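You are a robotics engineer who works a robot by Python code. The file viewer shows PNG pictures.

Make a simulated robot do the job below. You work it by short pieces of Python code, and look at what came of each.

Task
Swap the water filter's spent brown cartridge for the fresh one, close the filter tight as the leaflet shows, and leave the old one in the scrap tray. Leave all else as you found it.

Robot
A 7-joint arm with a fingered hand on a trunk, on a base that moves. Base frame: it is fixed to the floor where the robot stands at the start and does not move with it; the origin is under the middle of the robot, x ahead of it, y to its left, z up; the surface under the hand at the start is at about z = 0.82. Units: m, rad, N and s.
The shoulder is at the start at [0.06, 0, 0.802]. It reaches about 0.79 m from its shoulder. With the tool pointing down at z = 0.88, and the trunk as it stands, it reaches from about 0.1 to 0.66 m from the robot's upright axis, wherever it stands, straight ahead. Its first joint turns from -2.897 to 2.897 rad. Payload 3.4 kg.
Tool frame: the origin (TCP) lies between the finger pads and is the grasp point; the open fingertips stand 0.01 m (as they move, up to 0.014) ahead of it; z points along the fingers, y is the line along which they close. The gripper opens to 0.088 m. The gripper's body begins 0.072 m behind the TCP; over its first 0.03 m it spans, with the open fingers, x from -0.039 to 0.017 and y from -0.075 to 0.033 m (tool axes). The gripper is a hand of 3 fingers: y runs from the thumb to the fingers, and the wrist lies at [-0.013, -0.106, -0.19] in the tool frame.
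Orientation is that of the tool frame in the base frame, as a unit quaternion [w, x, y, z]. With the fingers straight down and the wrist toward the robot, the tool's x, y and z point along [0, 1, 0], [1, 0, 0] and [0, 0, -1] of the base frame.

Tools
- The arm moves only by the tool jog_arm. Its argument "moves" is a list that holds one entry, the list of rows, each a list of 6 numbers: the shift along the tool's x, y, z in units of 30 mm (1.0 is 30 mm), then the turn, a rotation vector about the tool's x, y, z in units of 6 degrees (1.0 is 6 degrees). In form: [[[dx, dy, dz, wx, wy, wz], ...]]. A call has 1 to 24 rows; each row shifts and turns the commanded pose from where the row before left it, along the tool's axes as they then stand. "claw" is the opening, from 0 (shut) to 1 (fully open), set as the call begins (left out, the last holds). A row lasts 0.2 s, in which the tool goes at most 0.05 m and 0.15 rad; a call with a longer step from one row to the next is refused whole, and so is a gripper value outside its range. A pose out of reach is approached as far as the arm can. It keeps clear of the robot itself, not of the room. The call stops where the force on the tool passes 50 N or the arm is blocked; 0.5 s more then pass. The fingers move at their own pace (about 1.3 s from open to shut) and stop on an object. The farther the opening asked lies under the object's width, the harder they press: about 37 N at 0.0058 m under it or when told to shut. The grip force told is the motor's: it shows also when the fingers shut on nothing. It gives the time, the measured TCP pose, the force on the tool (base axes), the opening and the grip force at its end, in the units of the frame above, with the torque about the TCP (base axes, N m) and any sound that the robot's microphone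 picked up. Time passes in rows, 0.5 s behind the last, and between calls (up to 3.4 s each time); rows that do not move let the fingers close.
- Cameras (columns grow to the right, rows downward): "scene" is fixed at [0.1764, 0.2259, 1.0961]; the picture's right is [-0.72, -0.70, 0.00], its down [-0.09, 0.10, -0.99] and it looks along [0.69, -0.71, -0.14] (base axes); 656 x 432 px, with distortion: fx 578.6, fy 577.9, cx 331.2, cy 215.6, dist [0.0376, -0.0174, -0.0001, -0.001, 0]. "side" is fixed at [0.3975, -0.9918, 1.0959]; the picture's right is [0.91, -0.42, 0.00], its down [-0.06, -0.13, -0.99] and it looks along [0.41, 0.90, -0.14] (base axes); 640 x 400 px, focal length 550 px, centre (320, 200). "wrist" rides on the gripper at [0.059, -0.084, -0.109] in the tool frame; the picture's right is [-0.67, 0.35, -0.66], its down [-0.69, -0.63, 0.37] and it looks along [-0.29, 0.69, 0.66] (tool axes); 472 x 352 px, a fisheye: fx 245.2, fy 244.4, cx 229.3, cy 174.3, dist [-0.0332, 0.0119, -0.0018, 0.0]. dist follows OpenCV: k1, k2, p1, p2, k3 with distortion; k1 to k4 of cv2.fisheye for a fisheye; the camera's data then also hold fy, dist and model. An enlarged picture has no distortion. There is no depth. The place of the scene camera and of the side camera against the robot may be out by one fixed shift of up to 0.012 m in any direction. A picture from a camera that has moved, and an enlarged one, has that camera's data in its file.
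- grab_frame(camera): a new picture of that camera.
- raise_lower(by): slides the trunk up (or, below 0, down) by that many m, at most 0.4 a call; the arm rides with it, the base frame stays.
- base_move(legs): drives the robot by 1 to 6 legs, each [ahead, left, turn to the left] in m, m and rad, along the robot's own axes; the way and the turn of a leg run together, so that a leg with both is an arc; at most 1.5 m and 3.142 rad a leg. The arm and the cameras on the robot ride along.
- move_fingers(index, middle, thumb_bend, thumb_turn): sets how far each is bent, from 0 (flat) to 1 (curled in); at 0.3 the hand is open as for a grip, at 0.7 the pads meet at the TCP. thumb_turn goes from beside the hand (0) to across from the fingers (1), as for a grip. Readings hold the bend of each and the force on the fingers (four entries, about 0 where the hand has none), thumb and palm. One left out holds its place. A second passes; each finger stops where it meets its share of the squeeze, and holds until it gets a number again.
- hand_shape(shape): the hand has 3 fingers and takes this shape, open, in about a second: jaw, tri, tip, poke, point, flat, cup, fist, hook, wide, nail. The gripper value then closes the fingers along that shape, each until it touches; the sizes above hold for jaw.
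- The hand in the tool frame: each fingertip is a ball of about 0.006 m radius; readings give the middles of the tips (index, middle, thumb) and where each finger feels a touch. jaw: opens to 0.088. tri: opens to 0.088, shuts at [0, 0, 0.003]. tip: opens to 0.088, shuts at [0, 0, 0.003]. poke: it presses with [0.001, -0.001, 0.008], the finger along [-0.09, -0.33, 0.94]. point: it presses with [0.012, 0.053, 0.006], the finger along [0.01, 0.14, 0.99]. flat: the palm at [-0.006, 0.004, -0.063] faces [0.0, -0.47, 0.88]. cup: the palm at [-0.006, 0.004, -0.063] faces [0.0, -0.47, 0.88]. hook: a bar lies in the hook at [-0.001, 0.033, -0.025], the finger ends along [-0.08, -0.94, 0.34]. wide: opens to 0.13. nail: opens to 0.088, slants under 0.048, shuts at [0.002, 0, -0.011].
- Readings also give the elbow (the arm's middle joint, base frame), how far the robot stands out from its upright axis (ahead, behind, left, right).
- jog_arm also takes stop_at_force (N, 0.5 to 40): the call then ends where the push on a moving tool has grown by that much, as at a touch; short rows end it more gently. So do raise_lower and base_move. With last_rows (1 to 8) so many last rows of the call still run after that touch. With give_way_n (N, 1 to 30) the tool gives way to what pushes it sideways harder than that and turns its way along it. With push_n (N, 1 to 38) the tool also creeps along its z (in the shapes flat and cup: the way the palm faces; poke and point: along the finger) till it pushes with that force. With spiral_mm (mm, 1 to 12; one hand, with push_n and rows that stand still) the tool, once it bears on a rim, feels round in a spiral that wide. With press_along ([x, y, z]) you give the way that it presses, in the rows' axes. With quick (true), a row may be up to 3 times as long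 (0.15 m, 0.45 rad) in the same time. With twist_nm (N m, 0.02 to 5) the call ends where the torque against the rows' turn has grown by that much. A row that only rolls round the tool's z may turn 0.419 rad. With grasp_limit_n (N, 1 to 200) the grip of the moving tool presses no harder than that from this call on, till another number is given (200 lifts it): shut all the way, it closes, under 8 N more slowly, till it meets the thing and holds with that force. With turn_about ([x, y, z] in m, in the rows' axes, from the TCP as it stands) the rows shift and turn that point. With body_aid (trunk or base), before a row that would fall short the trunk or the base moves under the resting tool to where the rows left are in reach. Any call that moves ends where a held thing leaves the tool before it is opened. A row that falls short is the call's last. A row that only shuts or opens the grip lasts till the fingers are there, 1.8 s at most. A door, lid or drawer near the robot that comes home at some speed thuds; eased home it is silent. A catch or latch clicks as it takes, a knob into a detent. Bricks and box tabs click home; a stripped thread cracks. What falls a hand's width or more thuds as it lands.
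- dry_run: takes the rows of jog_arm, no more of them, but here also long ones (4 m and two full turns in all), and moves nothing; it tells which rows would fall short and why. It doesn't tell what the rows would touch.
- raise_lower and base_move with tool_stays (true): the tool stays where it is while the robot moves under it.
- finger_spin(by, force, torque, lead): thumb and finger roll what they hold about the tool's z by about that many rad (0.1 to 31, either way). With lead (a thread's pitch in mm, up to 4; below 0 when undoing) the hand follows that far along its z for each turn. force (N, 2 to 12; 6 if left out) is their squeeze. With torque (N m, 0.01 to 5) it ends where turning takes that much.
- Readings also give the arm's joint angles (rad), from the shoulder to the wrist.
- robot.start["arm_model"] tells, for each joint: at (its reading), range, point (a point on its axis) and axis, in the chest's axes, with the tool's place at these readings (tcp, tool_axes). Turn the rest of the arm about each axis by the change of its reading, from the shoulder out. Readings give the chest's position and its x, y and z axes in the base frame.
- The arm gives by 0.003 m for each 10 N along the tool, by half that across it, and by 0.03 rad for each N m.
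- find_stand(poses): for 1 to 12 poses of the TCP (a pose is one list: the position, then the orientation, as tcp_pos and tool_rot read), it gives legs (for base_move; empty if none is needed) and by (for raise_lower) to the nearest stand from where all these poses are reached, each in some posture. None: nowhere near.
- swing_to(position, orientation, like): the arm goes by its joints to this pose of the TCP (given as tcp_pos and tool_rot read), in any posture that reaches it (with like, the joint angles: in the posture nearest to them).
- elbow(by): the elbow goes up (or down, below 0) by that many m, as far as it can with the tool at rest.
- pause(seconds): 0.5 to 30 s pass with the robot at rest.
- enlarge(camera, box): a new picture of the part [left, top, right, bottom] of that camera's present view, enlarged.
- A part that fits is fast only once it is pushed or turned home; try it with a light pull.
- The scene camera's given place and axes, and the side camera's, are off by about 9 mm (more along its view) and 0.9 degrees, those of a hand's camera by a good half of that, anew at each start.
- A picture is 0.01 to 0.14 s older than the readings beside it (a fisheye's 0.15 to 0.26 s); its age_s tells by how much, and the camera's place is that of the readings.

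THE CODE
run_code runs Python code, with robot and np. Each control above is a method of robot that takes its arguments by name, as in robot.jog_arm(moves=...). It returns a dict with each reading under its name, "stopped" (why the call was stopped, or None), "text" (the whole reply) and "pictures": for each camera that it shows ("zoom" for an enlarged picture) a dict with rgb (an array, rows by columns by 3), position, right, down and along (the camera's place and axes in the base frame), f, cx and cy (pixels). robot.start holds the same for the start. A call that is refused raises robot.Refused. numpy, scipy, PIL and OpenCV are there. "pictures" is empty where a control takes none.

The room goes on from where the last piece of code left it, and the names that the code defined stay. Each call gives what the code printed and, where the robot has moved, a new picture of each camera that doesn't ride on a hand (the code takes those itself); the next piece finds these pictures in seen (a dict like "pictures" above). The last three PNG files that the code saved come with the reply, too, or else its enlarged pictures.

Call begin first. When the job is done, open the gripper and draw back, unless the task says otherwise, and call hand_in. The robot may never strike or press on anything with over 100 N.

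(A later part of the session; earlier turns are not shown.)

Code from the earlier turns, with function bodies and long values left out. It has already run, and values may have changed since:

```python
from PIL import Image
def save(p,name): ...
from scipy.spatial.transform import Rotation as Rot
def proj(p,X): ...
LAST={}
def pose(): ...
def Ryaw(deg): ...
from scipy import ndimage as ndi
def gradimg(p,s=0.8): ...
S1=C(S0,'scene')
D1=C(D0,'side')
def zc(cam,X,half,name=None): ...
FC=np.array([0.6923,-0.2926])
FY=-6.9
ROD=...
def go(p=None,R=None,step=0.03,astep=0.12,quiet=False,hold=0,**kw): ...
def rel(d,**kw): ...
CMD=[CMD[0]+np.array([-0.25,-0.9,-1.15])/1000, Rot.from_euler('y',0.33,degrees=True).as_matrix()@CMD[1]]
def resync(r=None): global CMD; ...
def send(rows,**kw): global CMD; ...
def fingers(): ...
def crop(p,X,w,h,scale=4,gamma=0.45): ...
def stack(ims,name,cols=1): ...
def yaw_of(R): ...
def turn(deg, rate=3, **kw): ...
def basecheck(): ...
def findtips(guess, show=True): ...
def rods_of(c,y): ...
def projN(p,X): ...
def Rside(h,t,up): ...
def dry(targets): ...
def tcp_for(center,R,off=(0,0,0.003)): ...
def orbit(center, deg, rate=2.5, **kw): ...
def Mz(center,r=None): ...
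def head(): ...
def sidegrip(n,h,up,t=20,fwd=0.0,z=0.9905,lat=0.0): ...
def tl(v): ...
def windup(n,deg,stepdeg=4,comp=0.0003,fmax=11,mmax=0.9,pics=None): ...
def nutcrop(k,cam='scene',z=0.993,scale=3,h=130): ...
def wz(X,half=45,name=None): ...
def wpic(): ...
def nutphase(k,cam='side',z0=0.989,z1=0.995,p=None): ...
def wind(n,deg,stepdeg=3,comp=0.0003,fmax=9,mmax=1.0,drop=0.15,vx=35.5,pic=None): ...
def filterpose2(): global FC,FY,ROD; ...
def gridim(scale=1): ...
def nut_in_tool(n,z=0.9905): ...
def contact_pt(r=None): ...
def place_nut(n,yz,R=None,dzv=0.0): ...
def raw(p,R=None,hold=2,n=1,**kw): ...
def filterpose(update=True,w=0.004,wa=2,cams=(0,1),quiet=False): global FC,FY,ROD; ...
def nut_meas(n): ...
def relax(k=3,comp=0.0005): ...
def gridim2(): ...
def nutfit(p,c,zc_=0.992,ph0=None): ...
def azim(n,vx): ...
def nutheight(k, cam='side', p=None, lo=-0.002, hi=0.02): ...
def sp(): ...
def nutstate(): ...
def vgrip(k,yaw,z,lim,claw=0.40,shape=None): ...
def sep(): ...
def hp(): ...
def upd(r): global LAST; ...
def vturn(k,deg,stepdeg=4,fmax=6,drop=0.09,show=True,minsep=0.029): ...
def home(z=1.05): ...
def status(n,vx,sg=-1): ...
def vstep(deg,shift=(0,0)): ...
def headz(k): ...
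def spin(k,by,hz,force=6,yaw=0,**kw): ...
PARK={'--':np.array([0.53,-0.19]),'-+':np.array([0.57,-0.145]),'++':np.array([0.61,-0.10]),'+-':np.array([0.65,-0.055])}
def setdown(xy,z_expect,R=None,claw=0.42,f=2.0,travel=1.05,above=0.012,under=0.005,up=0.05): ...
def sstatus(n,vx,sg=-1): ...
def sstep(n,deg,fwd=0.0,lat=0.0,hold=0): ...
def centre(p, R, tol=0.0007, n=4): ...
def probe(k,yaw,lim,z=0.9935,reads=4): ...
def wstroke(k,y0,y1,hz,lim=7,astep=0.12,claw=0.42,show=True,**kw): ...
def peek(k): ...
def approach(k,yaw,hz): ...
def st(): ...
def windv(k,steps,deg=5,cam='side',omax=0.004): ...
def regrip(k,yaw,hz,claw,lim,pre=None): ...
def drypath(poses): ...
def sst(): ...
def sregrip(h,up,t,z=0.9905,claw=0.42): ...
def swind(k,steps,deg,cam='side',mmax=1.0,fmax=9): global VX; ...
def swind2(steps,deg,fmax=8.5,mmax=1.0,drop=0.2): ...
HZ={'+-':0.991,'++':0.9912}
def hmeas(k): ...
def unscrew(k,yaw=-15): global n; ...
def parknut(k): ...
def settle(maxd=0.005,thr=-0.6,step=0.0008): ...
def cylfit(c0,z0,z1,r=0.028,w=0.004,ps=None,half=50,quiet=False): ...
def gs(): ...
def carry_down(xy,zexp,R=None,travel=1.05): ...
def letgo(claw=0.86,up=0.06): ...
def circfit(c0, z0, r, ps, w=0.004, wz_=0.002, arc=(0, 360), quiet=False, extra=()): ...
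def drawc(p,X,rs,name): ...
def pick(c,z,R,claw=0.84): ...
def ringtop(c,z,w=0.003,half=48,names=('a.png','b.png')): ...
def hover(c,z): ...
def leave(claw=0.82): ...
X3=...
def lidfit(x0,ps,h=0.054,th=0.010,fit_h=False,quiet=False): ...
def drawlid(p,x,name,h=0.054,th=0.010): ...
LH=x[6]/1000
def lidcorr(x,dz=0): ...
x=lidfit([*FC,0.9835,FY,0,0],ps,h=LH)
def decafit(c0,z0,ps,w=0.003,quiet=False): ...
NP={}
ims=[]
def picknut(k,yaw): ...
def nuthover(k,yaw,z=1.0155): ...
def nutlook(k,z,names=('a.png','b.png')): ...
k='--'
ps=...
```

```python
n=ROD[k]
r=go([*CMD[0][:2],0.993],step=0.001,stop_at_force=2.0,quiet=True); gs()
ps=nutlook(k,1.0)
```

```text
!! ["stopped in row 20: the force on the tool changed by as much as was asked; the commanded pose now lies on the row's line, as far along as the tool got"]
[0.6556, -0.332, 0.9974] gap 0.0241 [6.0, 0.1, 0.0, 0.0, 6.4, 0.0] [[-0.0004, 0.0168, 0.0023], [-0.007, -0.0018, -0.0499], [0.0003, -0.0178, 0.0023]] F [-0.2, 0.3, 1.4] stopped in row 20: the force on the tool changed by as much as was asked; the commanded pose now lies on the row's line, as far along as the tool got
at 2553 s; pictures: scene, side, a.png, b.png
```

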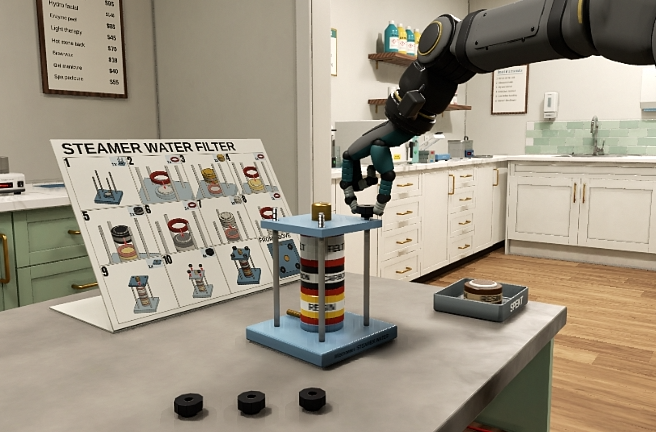

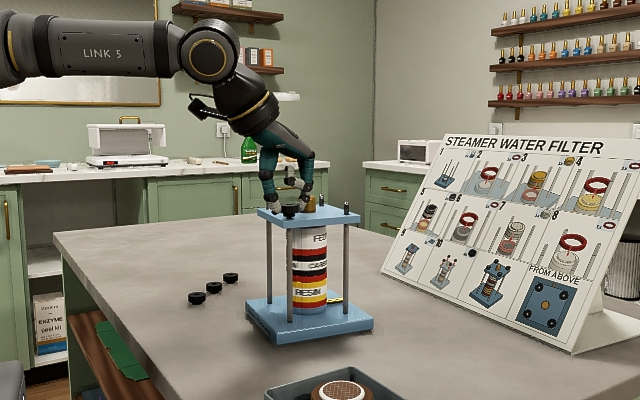

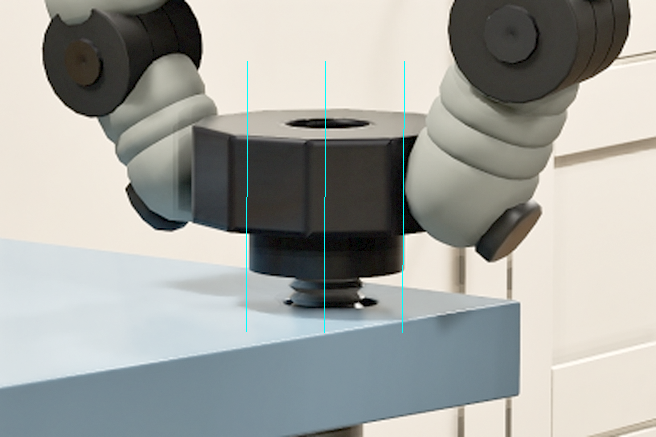

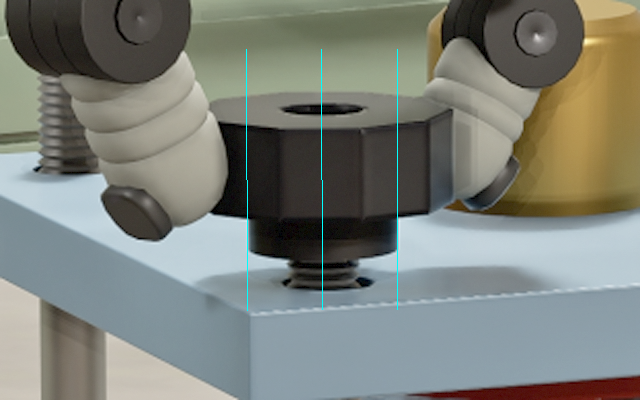

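```python
VX=25
r=go(CMD[0]+[0,0,-0.0005],Ryaw(-50),astep=0.08,quiet=True); st(); print()
h=peek(k); HZ[k]=float(np.mean(h[1])); print(HZ[k])
go([*n,1.02],Ryaw(0),quiet=True); centre([*n,1.015],Ryaw(0),n=2)
r=spin(k,6.0,HZ[k]); h=peek(k); HZ[k]=float(np.mean(h[1])); print(HZ[k])
ps=nutlook(k,1.0)
```

```text
-50.1 off [-1.   0.4] F [ 0.5  1.1 -1.2] M -0.0 7.1 [6.3, 0.0] 6.3 y 0.0177 -0.0166 x 0.0002 0.001 az [31.8, 31.3]  
-- height [(0.9906, 1.0006), (0.9906, 1.0006)]
0.9956
   !! ['fingers rolled: 5.969', 'strokes: 9']
-- height [(0.989, 0.9989), (0.9892, 0.999)]
0.9941
at 2588 s; pictures: scene, side, a.png, b.png
```

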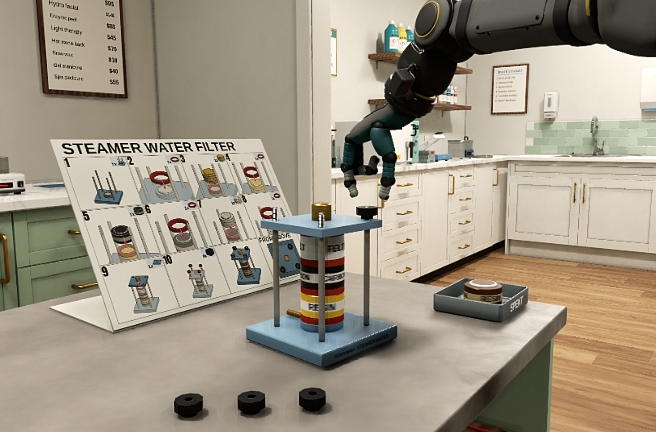

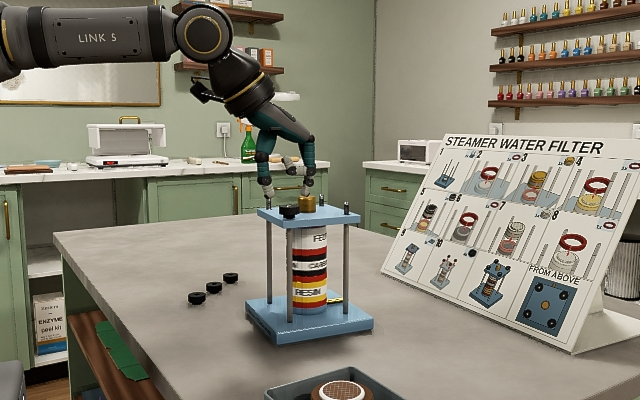

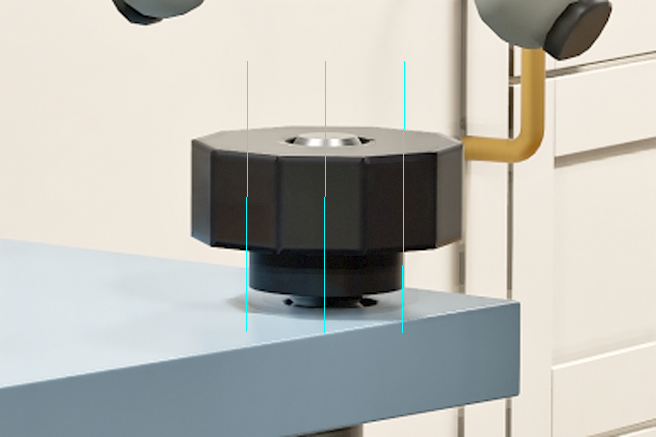

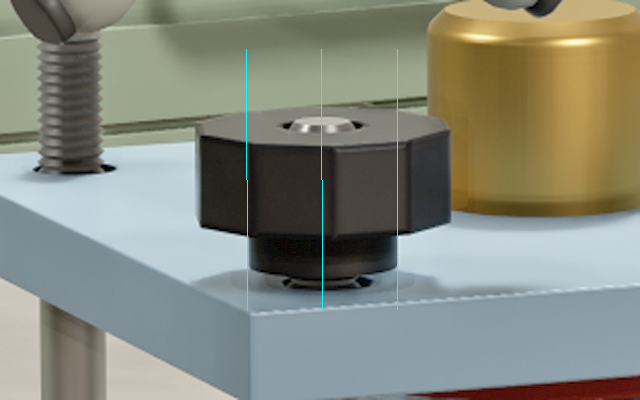

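```python
k='++'
if picknut(k,-23): nuthover(k,-15); ps=nutlook(k,1.013); gs(); print(LAST['elbow'])
```

```text
[0.6107, -0.0998, 0.8338] gap 0.0237 [5.9, 0.1, 0.0, 0.0, 6.0, 0.1] [[0.0016, 0.0171, 0.0027], [-0.0067, -0.0028, -0.0468], [0.0, -0.019, 0.0018]] F [0.12, 0.19, -0.06] 
[0.6092, -0.0997, 1.0399] gap 0.0232 [6.0, 0.0, 0.0, 0.0, 6.0, 0.0] [[0.0005, 0.0155, 0.0031], [-0.0062, -0.0019, -0.0484], [0.0002, -0.0182, 0.0019]] F [0.2, 0.3, 0.2] 
[0.7416, -0.2494, 1.0153] gap 0.0232 [5.9, 0.0, 0.0, 0.0, 5.9, 0.0] [[0.0005, 0.0155, 0.0031], [-0.0062, -0.0019, -0.0484], [0.0014, -0.0187, 0.003]] F [-0.18, -0.24, 0.27] 
[0.3325, -0.2306, 1.1266]
at 2614 s; pictures: scene, side, a.png, b.png
```

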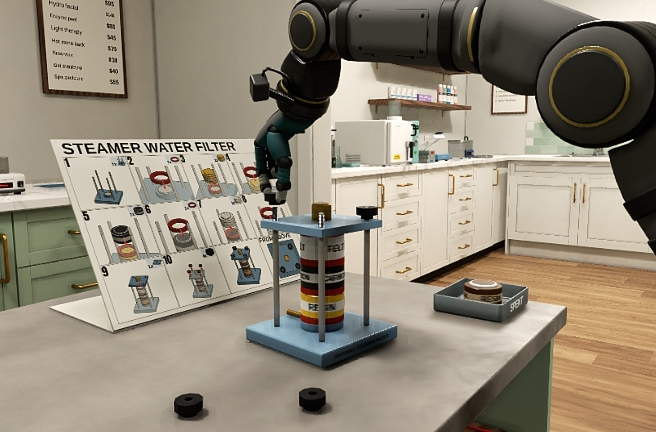

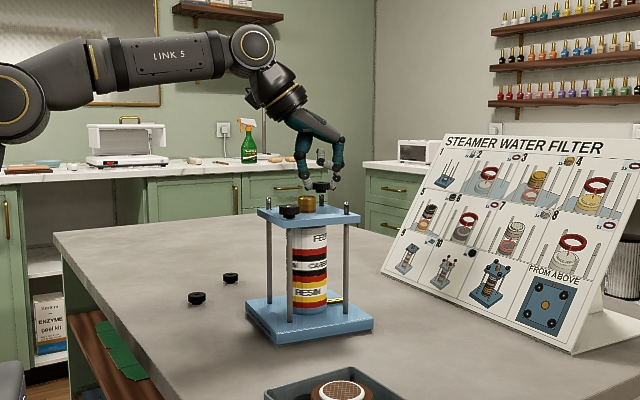

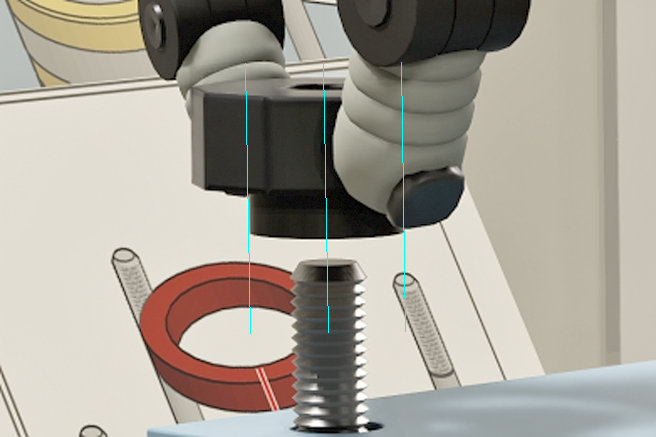

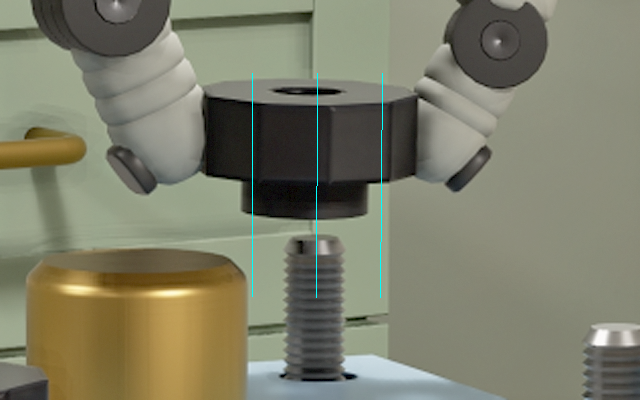

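```python
def viewcorr(n,ds,dd):
    # ds, dd: how far the held thing is to the right of its target, mm, in scene and side view
    M=[]
    for P in (S1,D1):
        v=np.array(n)-np.array(P['position'])[:2]; v/=np.linalg.norm(v); M.append([v[1],-v[0]])
    d=-np.linalg.solve(np.array(M),np.array([ds,dd]))/1000; print('shift',(d*1000).round(2))
    return raw(CMD[0]+[*d,0],hold=2)
def nuton(k,yaw,back=-50,turn=6.0):
    global n
    n=ROD[k]
    r=go([*CMD[0][:2],0.993],step=0.001,stop_at_force=2.0,quiet=True); gs()
    if abs(LAST['tcp_pos'][2]-0.998)>0.0025: print('not down'); return False
    r=go(CMD[0]+[0,0,-0.0005],Ryaw(back),astep=0.08,quiet=True); st(); print()
    h=peek(k); HZ[k]=float(np.mean(h[1]))
    go([*n,1.02],Ryaw(yaw),quiet=True); centre([*n,1.015],Ryaw(yaw),n=2)
    r=spin(k,turn,HZ[k],yaw=yaw); h=peek(k); HZ[k]=float(np.mean(h[1])); print(HZ[k]); return True
viewcorr(ROD[k],-0.15,-1.25)
nuton(k,-15,back=-60); ps=nutlook(k,1.0)
```

```text
shift [ 0.92 -1.  ]
   !! ["stopped in row 20: the force on the tool changed by as much as was asked; the commanded pose now lies on the row's line, as far along as the tool got"]
[0.7415, -0.2494, 0.9977] gap 0.0238 [6.7, 0.0, 0.0, 0.1, 5.7, 0.1] [[0.0001, 0.0183, 0.0032], [-0.0062, -0.0019, -0.0484], [0.0015, -0.0183, 0.0023]] F [1.4, 0.0, 0.2] stopped in row 20: the force on the tool changed by as much as was asked; the commanded pose now lies on the row's line, as far along as the tool got
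-60.0 off [-0.3 -0.7] F [ 1.2  2.  -1.4] M -0.04 6.4 [7.0, 0.0] 5.4 y 0.0183 -0.0181 x 0.0001 -0.0008 az [21.5, 27.6]  
++ height [(0.975, 0.978), (0.991, 1.0011)]
   !! ['fingers rolled: 6.004', 'strokes: 10']
++ height [(0.975, 0.9779), (0.9895, 0.9995)]
0.9945
at 2655 s; pictures: scene, side, a.png, b.png
```

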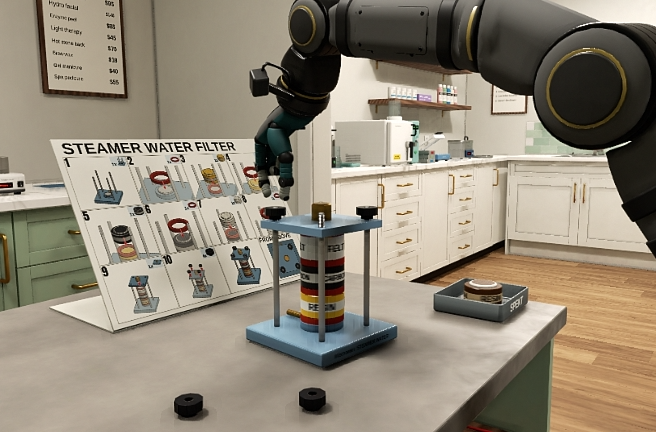

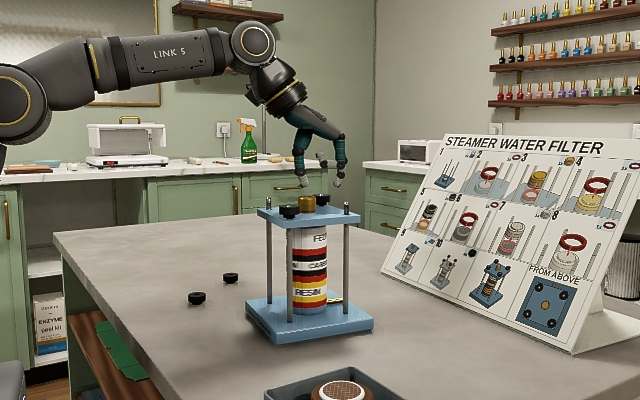

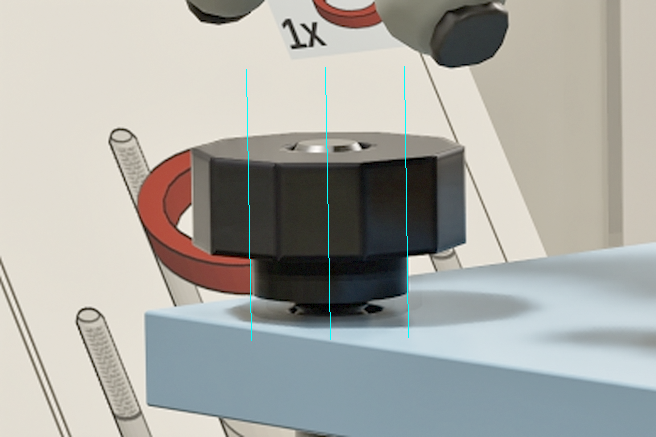

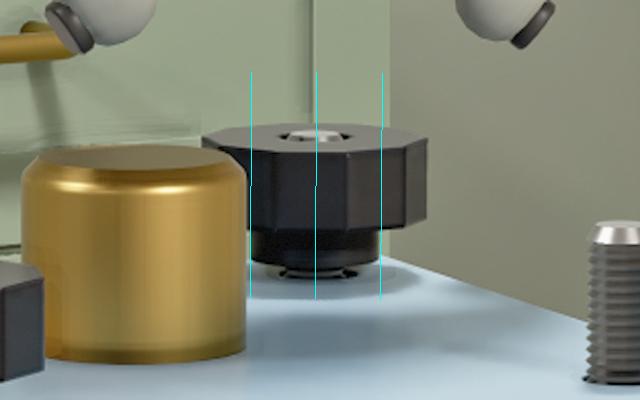

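```python
k='+-'
if picknut(k,-22): nuthover(k,-15,z=1.019); ps=nutlook(k,1.016); gs(); print(LAST['elbow'])
```

```text
[0.6509, -0.0559, 0.8342] gap 0.0223 [6.2, 0.1, 0.0, 0.0, 6.1, 0.0] [[-0.0001, 0.0176, 0.0032], [-0.0071, -0.0031, -0.0461], [-0.0004, -0.018, 0.0022]] F [0.06, 0.02, -0.19] 
[0.6506, -0.0557, 1.0393] gap 0.0223 [6.0, 0.0, 0.0, 0.0, 6.0, 0.0] [[-0.0001, 0.0176, 0.0032], [-0.0074, -0.0037, -0.0488], [-0.0004, -0.018, 0.0022]] F [-0.3, -0.4, -0.3] 
[0.7421, -0.3322, 1.0181] gap 0.0223 [5.8, 0.0, 0.0, 0.0, 5.8, 0.1] [[0.0, 0.0165, 0.0029], [-0.0069, -0.002, -0.0497], [0.0008, -0.018, 0.0015]] F [0.5, 0.1, 0.6] 
[0.3424, -0.2597, 1.123]
at 2680 s; pictures: scene, side, a.png, b.png
```

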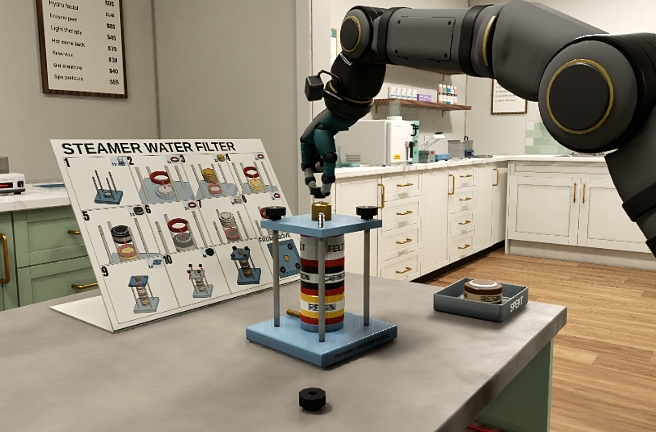

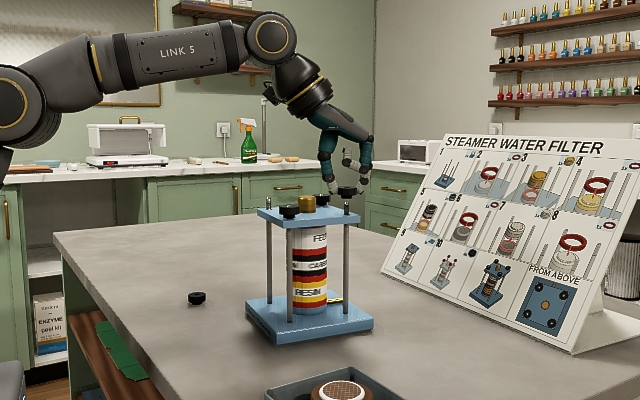

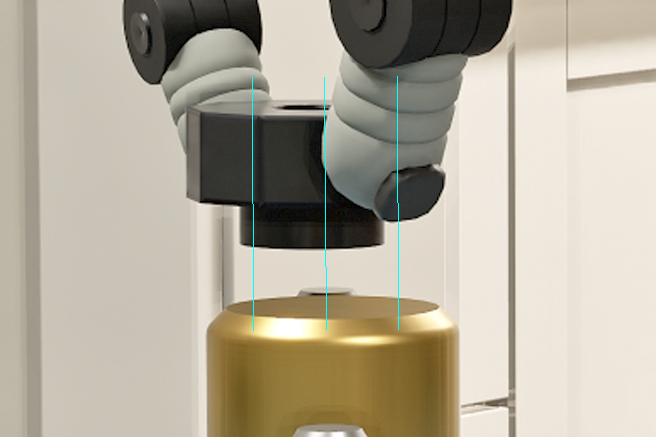

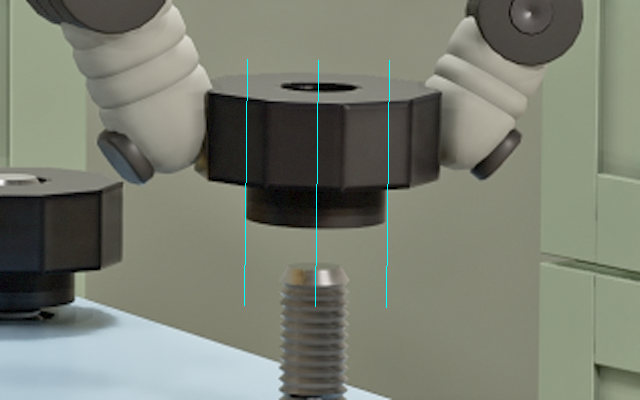

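```python
viewcorr(ROD[k],-1.55,0.1)
raw(CMD[0]+[0,0,-0.004],n=2,hold=0)
if nuton(k,-15,back=-60):
    k='-+'
    if picknut(k,11): nuthover(k,11); ps=nutlook(k,1.013); gs()
```

```text
shift [-0.82 -1.38]
   !! ["stopped in row 19: the force on the tool changed by as much as was asked; the commanded pose now lies on the row's line, as far along as the tool got"]
[0.7415, -0.3324, 0.9992] gap 0.0218 [5.9, 0.0, 0.0, 0.0, 6.7, 0.0] [[0.0001, 0.0179, 0.0024], [-0.0069, -0.002, -0.0497], [-0.0004, -0.0182, 0.0024]] F [-0.3, 1.3, -1.1] stopped in row 19: the force on the tool changed by as much as was asked; the commanded pose now lies on the row's line, as far along as the tool got
-60.0 off [0.9 0.3] F [-0.1  1.6 -0.9] M -0.02 7.3 [6.9, 0.0] 5.6 y 0.0179 -0.0182 x 0.0001 -0.0004 az [26.4, 21.2]  
+- height [(0.9908, 1.0007), (0.9909, 1.001)]
   !! ['fingers rolled: 6.021', 'strokes: 9']
+- height [(0.9893, 0.9992), (0.9892, 0.9993)]
0.99425
[0.57, -0.1464, 0.8332] gap 0.0231 [6.0, 0.1, 0.0, 0.0, 6.0, 0.0] [[0.0001, 0.0168, 0.0029], [-0.0068, -0.003, -0.047], [-0.0001, -0.0182, 0.002]] F [0.0, 0.1, -0.19] 
[0.5702, -0.1475, 1.0404] gap 0.023 [5.8, 0.0, 0.0, 0.0, 5.8, 0.0] [[0.0001, 0.0168, 0.0029], [-0.0064, -0.0016, -0.0491], [0.0018, -0.018, 0.0019]] F [-0.5, -0.2, -0.2] 
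[0.6573, -0.2483, 1.0149] gap 0.0227 [5.9, 0.1, 0.0, 0.1, 5.9, 0.1] [[0.0001, 0.0168, 0.0029], [-0.0064, -0.0016, -0.0491], [-0.0004, -0.0183, 0.0022]] F [-0.3, -0.1, 0.9]
at 2746 s; pictures: scene, side, a.png, b.png
```

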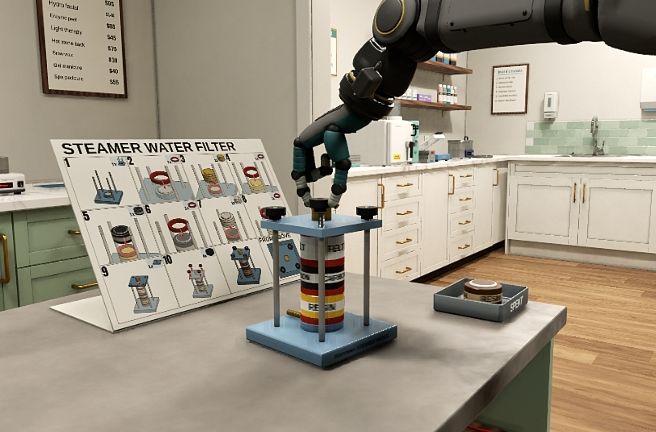

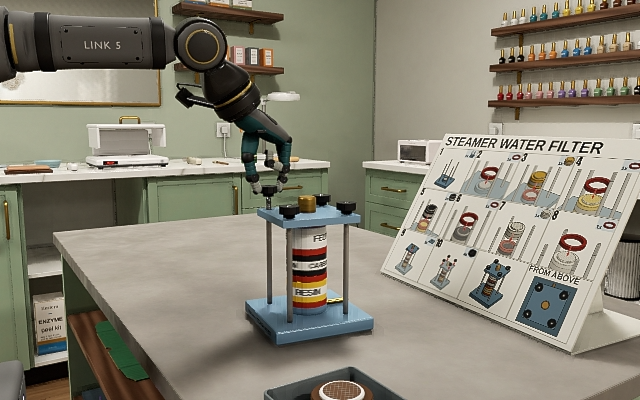

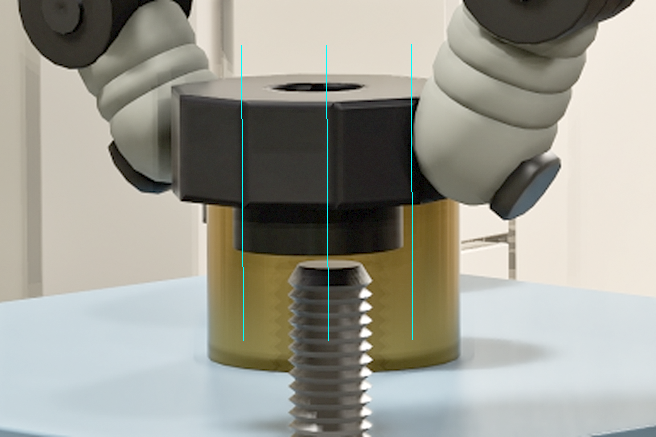

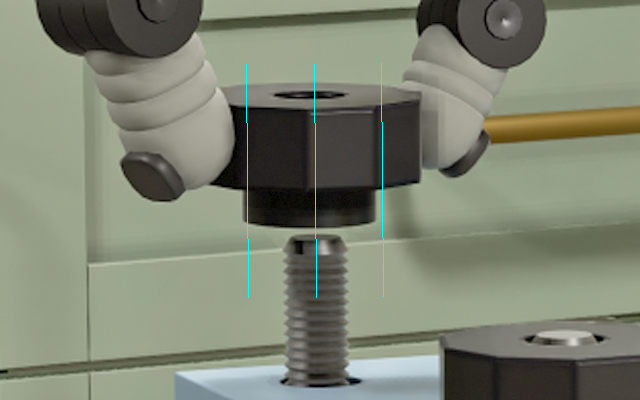

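```python
viewcorr(ROD[k],-1.1,-0.7)
if nuton(k,0,back=-50):
    for k,yaw in (('-+',0),('+-',-15),('--',0),('++',-15)):
        n=ROD[k]; approach(k,yaw,HZ[k]); turn=min(6.4,(HZ[k]-0.9926)/0.0016*2*np.pi)
        r=spin(k,turn,HZ[k]-0.0005,yaw=yaw); h=peek(k); HZ[k]=float(np.mean(h[1]))
print(HZ)
go([*CMD[0][:2],1.05],quiet=True)
ps=[zc('scene',[*FC,0.98],70),zc('side',[*FC,0.98],66)]; x=lidfit([*FC,0.9828,FY,0,0],ps,h=LH)
save(ps[0],'a.png'); save(ps[1],'b.png')
```

```text
shift [ 0.15 -1.72]
   !! ["stopped in row 19: the force on the tool changed by as much as was asked; the commanded pose now lies on the row's line, as far along as the tool got"]
[0.6575, -0.2495, 0.9994] gap 0.0226 [6.2, 0.0, 0.0, 0.0, 6.6, 0.1] [[0.0001, 0.0168, 0.0029], [-0.0064, -0.0016, -0.0491], [-0.0004, -0.0183, 0.0022]] F [-0.9, -0.6, 1.7] stopped in row 19: the force on the tool changed by as much as was asked; the commanded pose now lies on the row's line, as far along as the tool got
-49.9 off [-0.5 -1.3] F [-1.2 -1.4 -0.5] M 0.0 7.2 [5.7, 0.1] 6.8 y 0.0159 -0.0192 x 0.0 -0.0004 az [28.9, 2.2]  
-+ height [(0.9904, 1.0005), (0.9907, 1.0007)]
   !! ['fingers rolled: 5.952', 'strokes: 9']
-+ height [(0.989, 0.9991), (0.9885, 0.999)]
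0.99375
-+ err [-0.5 -0.4 -0.1] elbow [0.2411, -0.2504, 1.1621]
   !! ['fingers rolled: 4.468', 'strokes: 7']
-+ height [(0.9877, 0.9978), (0.9878, 0.9979)]
+- err [ 0.2  0.5 -0.3] elbow [0.3321, -0.2597, 1.1283]
   !! ['fingers rolled: 6.44', 'strokes: 10']
+- height [(0.9875, 0.9975), (0.9876, 0.9978)]
-- err [ 0.4  0.5 -0.3] elbow [0.2538, -0.2613, 1.1584]
   !! ['fingers rolled: 5.864', 'strokes: 9']
-- height [(0.9875, 0.9974), (0.9875, 0.9974)]
++ err [-0.4  0.1  0.2] elbow [0.3276, -0.2359, 1.1302]
   !! ['fingers rolled: 6.458', 'strokes: 10']
++ height [(0.975, 0.9785), (0.9879, 0.9978)]
{'+-': 0.9927, '++': 0.99285, '--': 0.99245, '-+': 0.99285}
lid rel FC mm [ 0.02 -0.71] ztop 0.9832 yaw-FY -0.01 tilt [-0.06 -0.15] [] score 83.08
at 2915 s; pictures: scene, side, a.png, b.png
```

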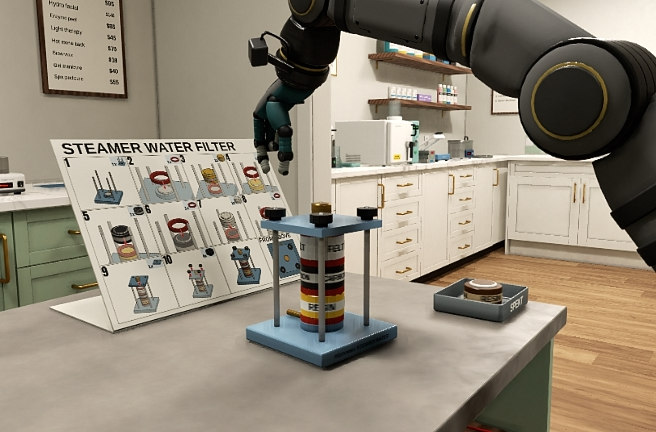

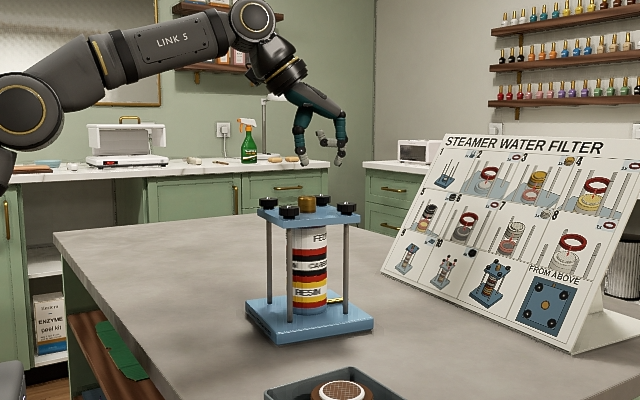

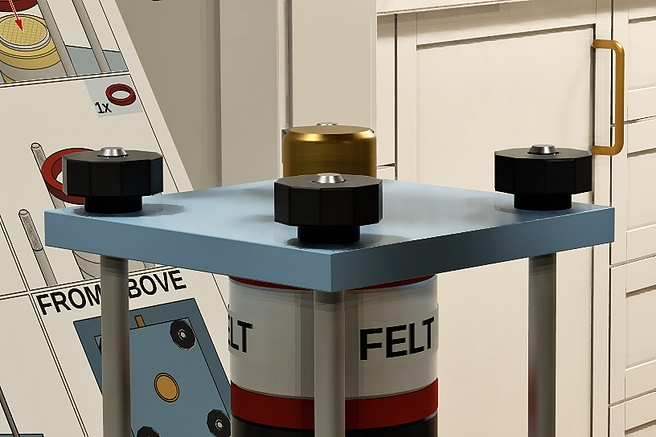

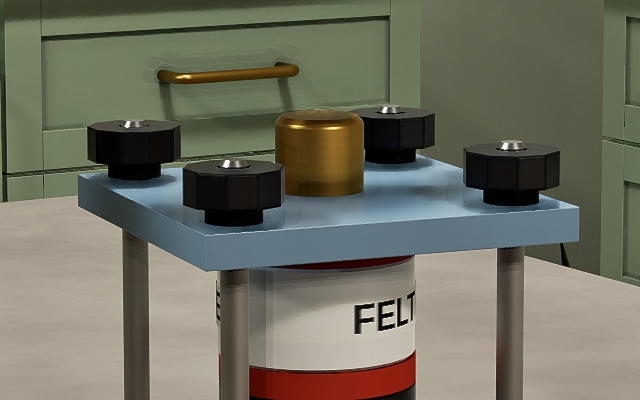

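```python
ORDER=(('++',-15),('--',0),('+-',-15),('-+',0))
for k,yaw in ORDER:
    n=ROD[k]; approach(k,yaw,HZ[k]); turn=(HZ[k]-0.9918)/0.0016*2*np.pi
    r=spin(k,turn,HZ[k]-0.0005,yaw=yaw,force=8); h=peek(k); HZ[k]=float(np.mean(h[1]))
print(HZ)
go([*CMD[0][:2],1.05],quiet=True)
ps=[zc('scene',[*FC,0.98],70),zc('side',[*FC,0.98],66)]; x=lidfit([*FC,0.9822,FY,0,0],ps,h=LH)
save(ps[0],'a.png'); save(ps[1],'b.png')
```

```text
++ err [-0.2 -0.4  0. ] elbow [0.3273, -0.2376, 1.1323]
   !! ['fingers rolled: 4.136', 'strokes: 7']
++ height [(0.975, 0.9787), (0.9867, 0.9968)]
-- err [ 0.2 -0.2 -0.9] elbow [0.2496, -0.2635, 1.1597]
   !! ['fingers rolled: 2.531', 'strokes: 5']
-- height [(0.9869, 0.9968), (0.9989, 1.009)]
+- err [ 1.   0.6 -1.7] elbow [0.3333, -0.2601, 1.1256]
   !! ['fingers rolled: 3.543', 'strokes: 6']
+- height [(0.9867, 0.9966), (0.9866, 0.9968)]
-+ err [ 0.  -0.7  0. ] elbow [0.2413, -0.2551, 1.163]
   !! ['fingers rolled: 4.154', 'strokes: 7']
-+ height [(0.9866, 0.9968), (0.9867, 0.9968)]
{'+-': 0.9917, '++': 0.99175, '--': 1.00395, '-+': 0.99175}
lid rel FC mm [-0.86  0.89] ztop 0.9826 yaw-FY -0.16 tilt [ 0.18 -0.19] [] score 82.16
at 3029 s; pictures: scene, side, a.png, b.png
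```

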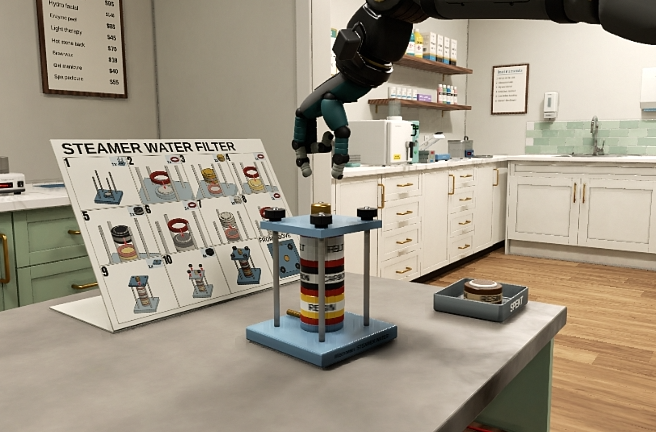

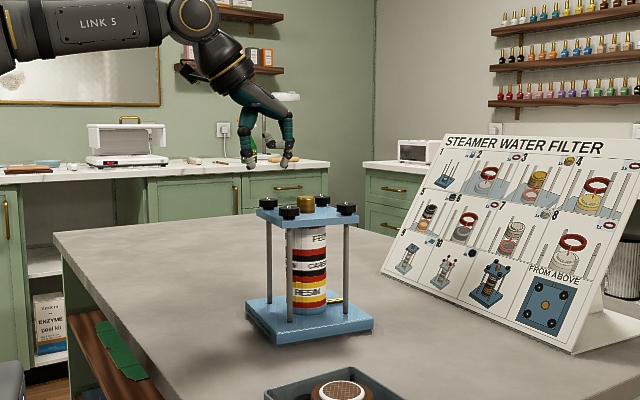

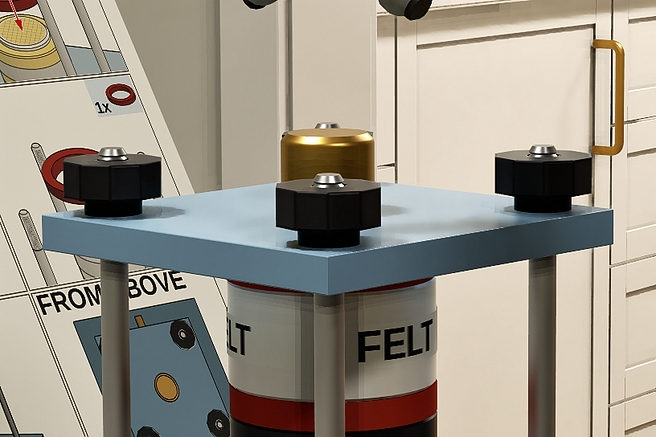

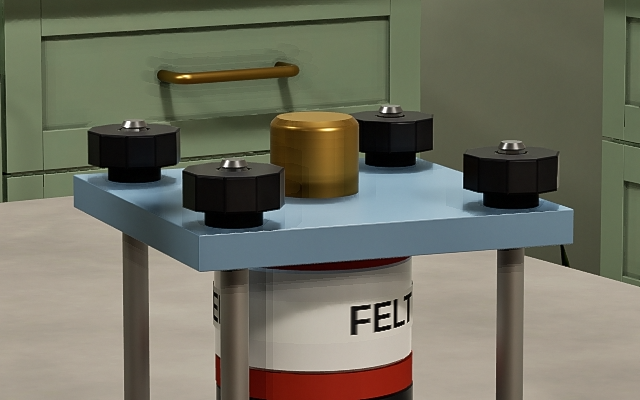

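```python
HZ['--']=0.9918
def hgood(h):
    c=[np.mean(x) for x in h if abs(x[1]-x[0]-0.010)<0.0007 and 0.989<np.mean(x)<0.997]
    return float(np.mean(c))
for k,yaw in ORDER:
    n=ROD[k]; approach(k,yaw,HZ[k])
    r=spin(k,4.0,0.991,yaw=yaw,force=10,torque=0.14); h=peek(k); HZ[k]=hgood(h)
print(HZ)
go([*CMD[0][:2],1.05],quiet=True); filterpose(w=0.002,wa=1)
ps=[zc('scene',[*FC,0.98],70),zc('side',[*FC,0.98],66)]; x=lidfit([*FC,0.9818,FY,0,0],ps,h=LH)
save(ps[0],'a.png'); save(ps[1],'b.png'); nutstate()
```

```text
++ err [-0.5  0.2  0.4] elbow [0.3281, -0.2394, 1.1306]
   !! ['fingers rolled: 3.142', 'strokes: 5', 'stopped: the twist at the wrist rose to the torque asked for']
++ height [(0.975, 0.9783), (0.9861, 0.9962)]
-- err [-0.6  0.2  0.7] elbow [0.2513, -0.2622, 1.1589]
   !! ['fingers rolled: 1.85', 'strokes: 3', 'stopped: the twist at the wrist rose to the torque asked for']
-- height [(0.9863, 0.9963), (0.9866, 0.9966)]
+- err [ 0.1 -0.4  0.3] elbow [0.334, -0.2625, 1.1267]
   !! ['fingers rolled: 3.7', 'strokes: 6', 'stopped: the twist at the wrist rose to the torque asked for']
+- height [(0.9855, 0.9954), (0.9858, 0.997)]
-+ err [ 0.4 -0.7  1.1] elbow [0.2423, -0.251, 1.1636]
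   !! ['fingers rolled: 1.693', 'strokes: 3', 'stopped: the twist at the wrist rose to the torque asked for']
-+ height [(0.9863, 0.9965), (0.9865, 0.9966)]
{'+-': 0.99045, '++': 0.99115, '--': 0.9914499999999999, '-+': 0.9914750000000001}
filter [ 0.6993 -0.2907] -0.48 score 83.01 shift mm [ 0.01 -0.03]
lid rel FC mm [-0.43  0.92] ztop 0.982 yaw-FY -0.07 tilt [ 0.49 -0.03] [] score 81.92
-- phase rel 13.5 12.5 [(0.9862, 0.9962), (0.9986, 1.0086)]
-+ phase rel 0.5 0.5 [(0.9863, 0.9965), (0.9865, 0.9965)]
+- phase rel 5.5  [(0.9855, 0.9954), (0.9858, 0.9959)]
++ phase rel 4.0 5.5 [(0.975, 0.9762), (0.9861, 0.9961)]
at 3196 s; pictures: scene, side, a.png, b.png
```

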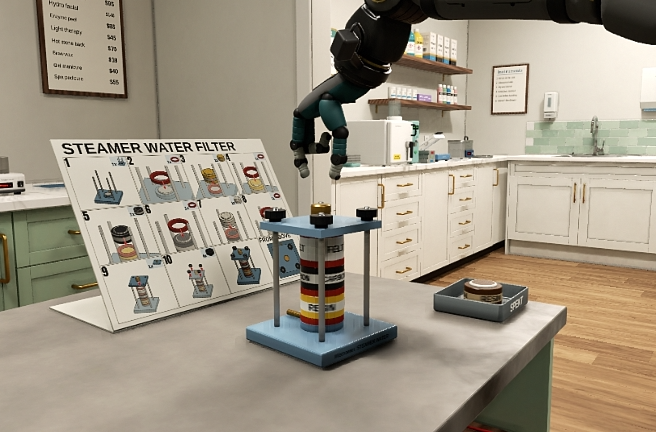

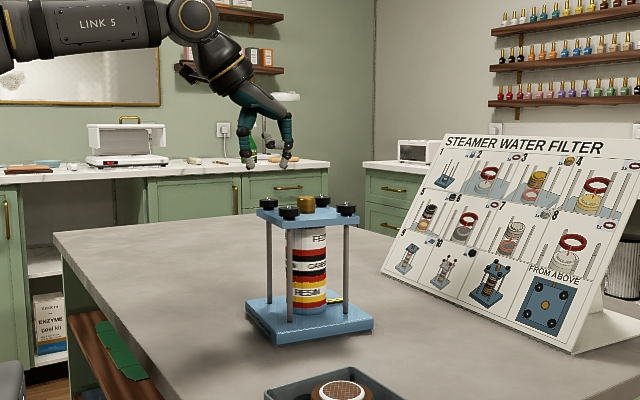

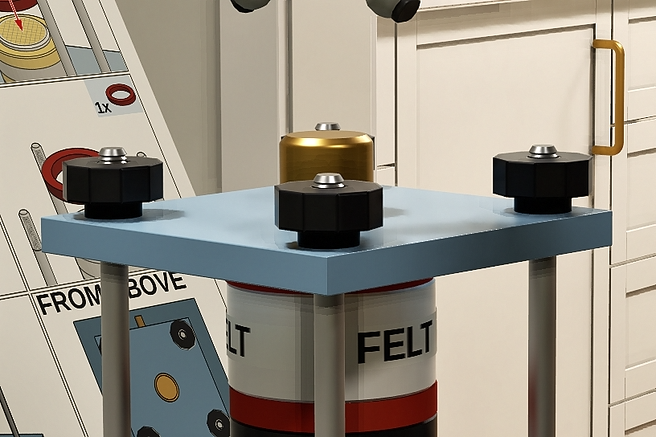

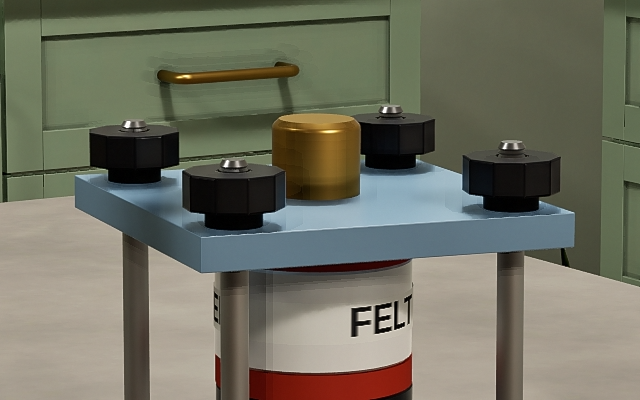

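```python
YAW=dict(ORDER)
def roll(k,*bys,torque=0.14):
    global n
    n=ROD[k]; approach(k,YAW[k],0.9912)
    for by in bys:
        r=spin(k,by,0.991,yaw=YAW[k],force=10,**({'torque':torque} if by>0 else {}))
    h=peek(k)
roll('+-',-1.9); roll('++',-0.9); roll('-+',-0.6,2.0); roll('--',-0.6,1.1)
go([*CMD[0][:2],1.05],quiet=True)
ps=[zc('scene',[*FC,0.98],70),zc('side',[*FC,0.98],66)]; x=lidfit([*FC,0.9818,FY,0,0],ps,h=LH)
save(ps[0],'a.png'); save(ps[1],'b.png'); nutstate()
```

```text
+- err [0.6 0.  0.8] elbow [0.3314, -0.2679, 1.1321]
   !! ['fingers rolled: -1.012', 'strokes: 2', 'stopped: it turns too hard, or the strokes slip, at about 0.17 N m']
+- height [(0.9857, 0.9957), (0.9857, 0.9958)]
++ err [-0.9  0.1 -0.6] elbow [0.3258, -0.2435, 1.1293]
   !! ['fingers rolled: -0.873', 'strokes: 4']
++ height [(0.975, 0.9784), (0.9861, 0.9962)]
-+ err [-0.3 -0.7 -0. ] elbow [0.2423, -0.2529, 1.16]
   !! ['fingers rolled: -0.454', 'strokes: 2', 'stopped: it turns too hard, or the strokes slip, at about 0.13 N m']
   !! ['fingers rolled: 1.082', 'strokes: 2', 'stopped: the twist at the wrist rose to the torque asked for']
-+ height [(0.9861, 0.9963), (0.9865, 0.9965)]
-- err [ 1.  -0.7  0.4] elbow [0.2506, -0.2658, 1.1598]
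   !! ['fingers rolled: -0.559', 'strokes: 3']
   !! ['fingers rolled: 1.1', 'strokes: 3']
-- height [(0.9862, 0.9961), (0.9985, 1.0086)]
lid rel FC mm [-0.24  0.57] ztop 0.982 yaw-FY -0.51 tilt [0.32 0.07] [] score 82.47
-- phase rel 9.0 8.0 [(0.9862, 0.9961), (0.9985, 1.0085)]
-+ phase rel 15.0 13.5 [(0.9861, 0.9963), (0.9865, 0.9964)]
+- phase rel 22.5  [(0.9858, 0.9957), (0.9857, 0.9958)]
++ phase rel 23.5 23.5 [(1.0269, 1.0281), (0.9861, 0.9962)]
at 3313 s; pictures: scene, side, a.png, b.png
```

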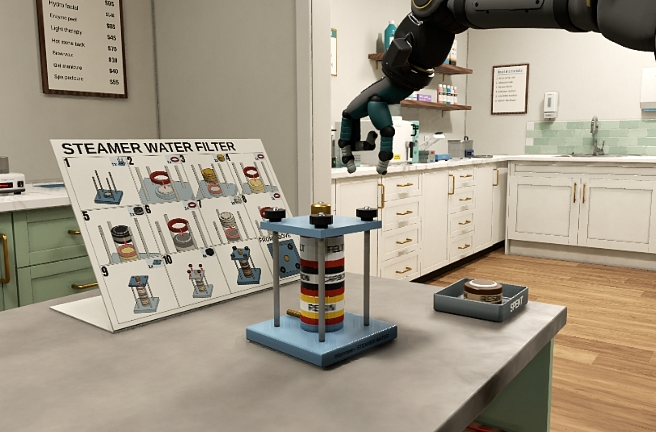

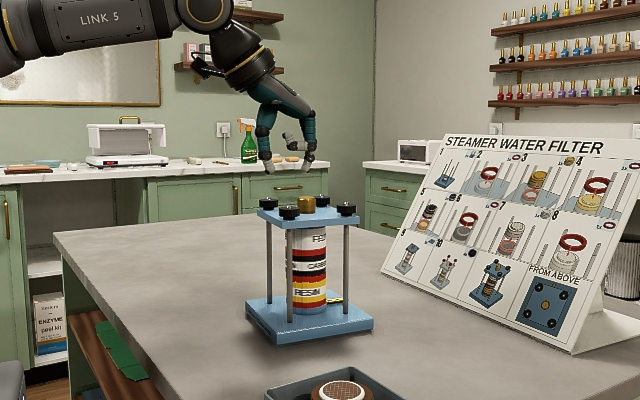

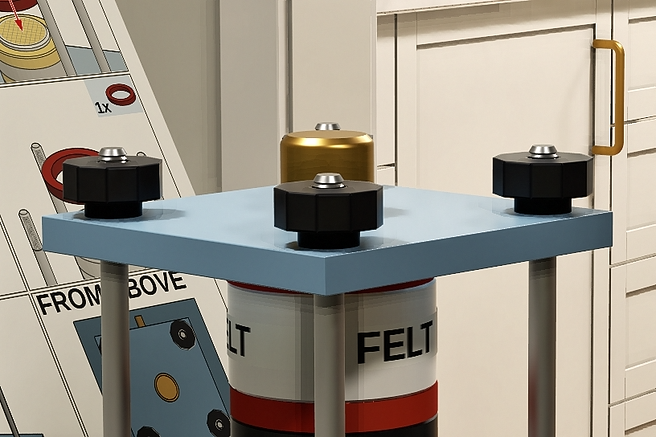

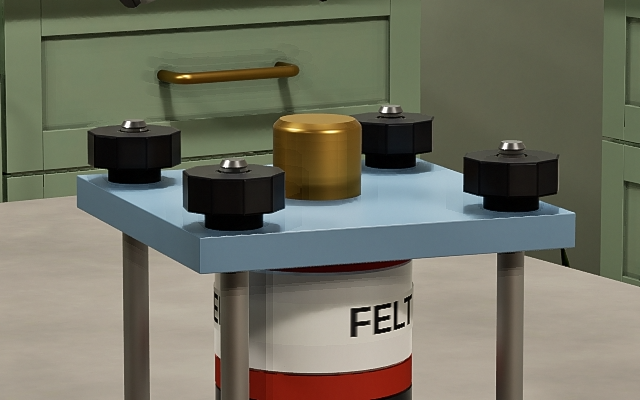

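```python
def wrist(k,y0,deg,step=5,lim=10,mstop=0.16,cam='side',first=True):
    global n,VX
    n=ROD[k]
    if first: approach(k,y0,0.991)
    else:
        go(claw=0.42,hold=2,quiet=True); resync(); go([*n,0.9935],Ryaw(y0),quiet=True,astep=0.12); centre([*n,0.9935],Ryaw(y0),n=2)
    ph=float(nutphase(k,cam)[0]); VX=ph
    r=go(claw=0.0,hold=3,grasp_limit_n=lim,quiet=True)
    sg=np.sign(deg); out=[]; tot=0; hi=0
    for i in range(int(abs(deg)/step)):
        r=raw(CMD[0],Rot.from_euler('z',sg*step,degrees=True).as_matrix()@CMD[1],hold=0); m=-sg*Mz(n)
        p2=float(nutphase(k,cam)[0]); d=(p2-ph+18-sg*3)%36-18+sg*3; ph=p2; tot+=d
        out.append('%d:%.0f/%.2f'%(sg*step*(i+1),tot,m)); hi=hi+1 if m>mstop else 0
        if r['stopped'] or hi>=2 or np.linalg.norm(r['ft_force'][:2])>7 or np.linalg.norm(pose()[0][:2]-n)>0.004: out.append('stop F%s'%r['ft_force']); break
    print(k,'sep',sep(),'hand:nut/M ',' '.join(out)); return tot
wrist('+-',-50,75,mstop=0.3); peek('+-')
wrist('-+',50,-100); peek('-+')
wrist('--',30,-90); peek('--')
go([*CMD[0][:2],1.05],quiet=True)
ps=[zc('scene',[*FC,0.98],70),zc('side',[*FC,0.98],66)]; x=lidfit([*FC,0.9818,FY,0,0],ps,h=LH)
save(ps[0],'a.png'); save(ps[1],'b.png')
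```

```text
+- err [-0.2 -0.6 -0. ] elbow [0.3613, -0.2391, 1.1094]
+- sep 0.0352 hand:nut/M  5:-1/0.05 10:0/0.08 15:2/0.14 20:6/0.22 25:10/0.22 30:16/0.17 35:22/0.16 40:28/0.17 45:34/0.17 50:39/0.17 55:44/0.17 60:50/0.17 65:54/0.14 70:59/0.14 75:66/0.11
+- height [(0.986, 0.9958), (0.9858, 0.9974)]
-+ err [ 0.6  0.5 -1. ] elbow [0.2951, -0.2885, 1.1446]
-+ sep 0.0349 hand:nut/M  -5:-0/0.03 -10:-1/0.08 -15:-4/0.09 -20:-11/0.11 -25:-15/0.11 -30:-20/0.08 -35:-25/0.14 -40:-30/0.15 -45:-34/0.13 -50:-40/0.16 -55:-44/0.11 -60:-47/0.15 -65:-48/0.10 -70:-48/0.15 -75:-50/0.17 -80:-54/0.12 stop F[7.1, 3.8, 0.3]
-+ height [(0.9861, 0.9962), (0.9863, 0.9963)]
-- err [-0.5 -0.9  1.1] elbow [0.2776, -0.2923, 1.149]
-- sep 0.0342 hand:nut/M  -5:-3/0.07 -10:-8/0.03 -15:-12/0.06 -20:-18/0.07 -25:-22/0.07 -30:-26/0.11 -35:-31/0.06 -40:-36/0.08 -45:-40/0.09 -50:-44/0.07 -55:-49/0.08 -60:-54/0.11 -65:-58/0.14 -70:-64/0.11 -75:-67/0.10 -80:-72/0.13 -85:-76/0.12 -90:-78/0.11
-- height [(0.986, 0.9959), (0.9982, 1.0085)]
lid rel FC mm [-0.12  0.13] ztop 0.982 yaw-FY -1.19 tilt [0.08 0.04] [] score 84.42
at 3399 s; pictures: scene, side, a.png, b.png
```

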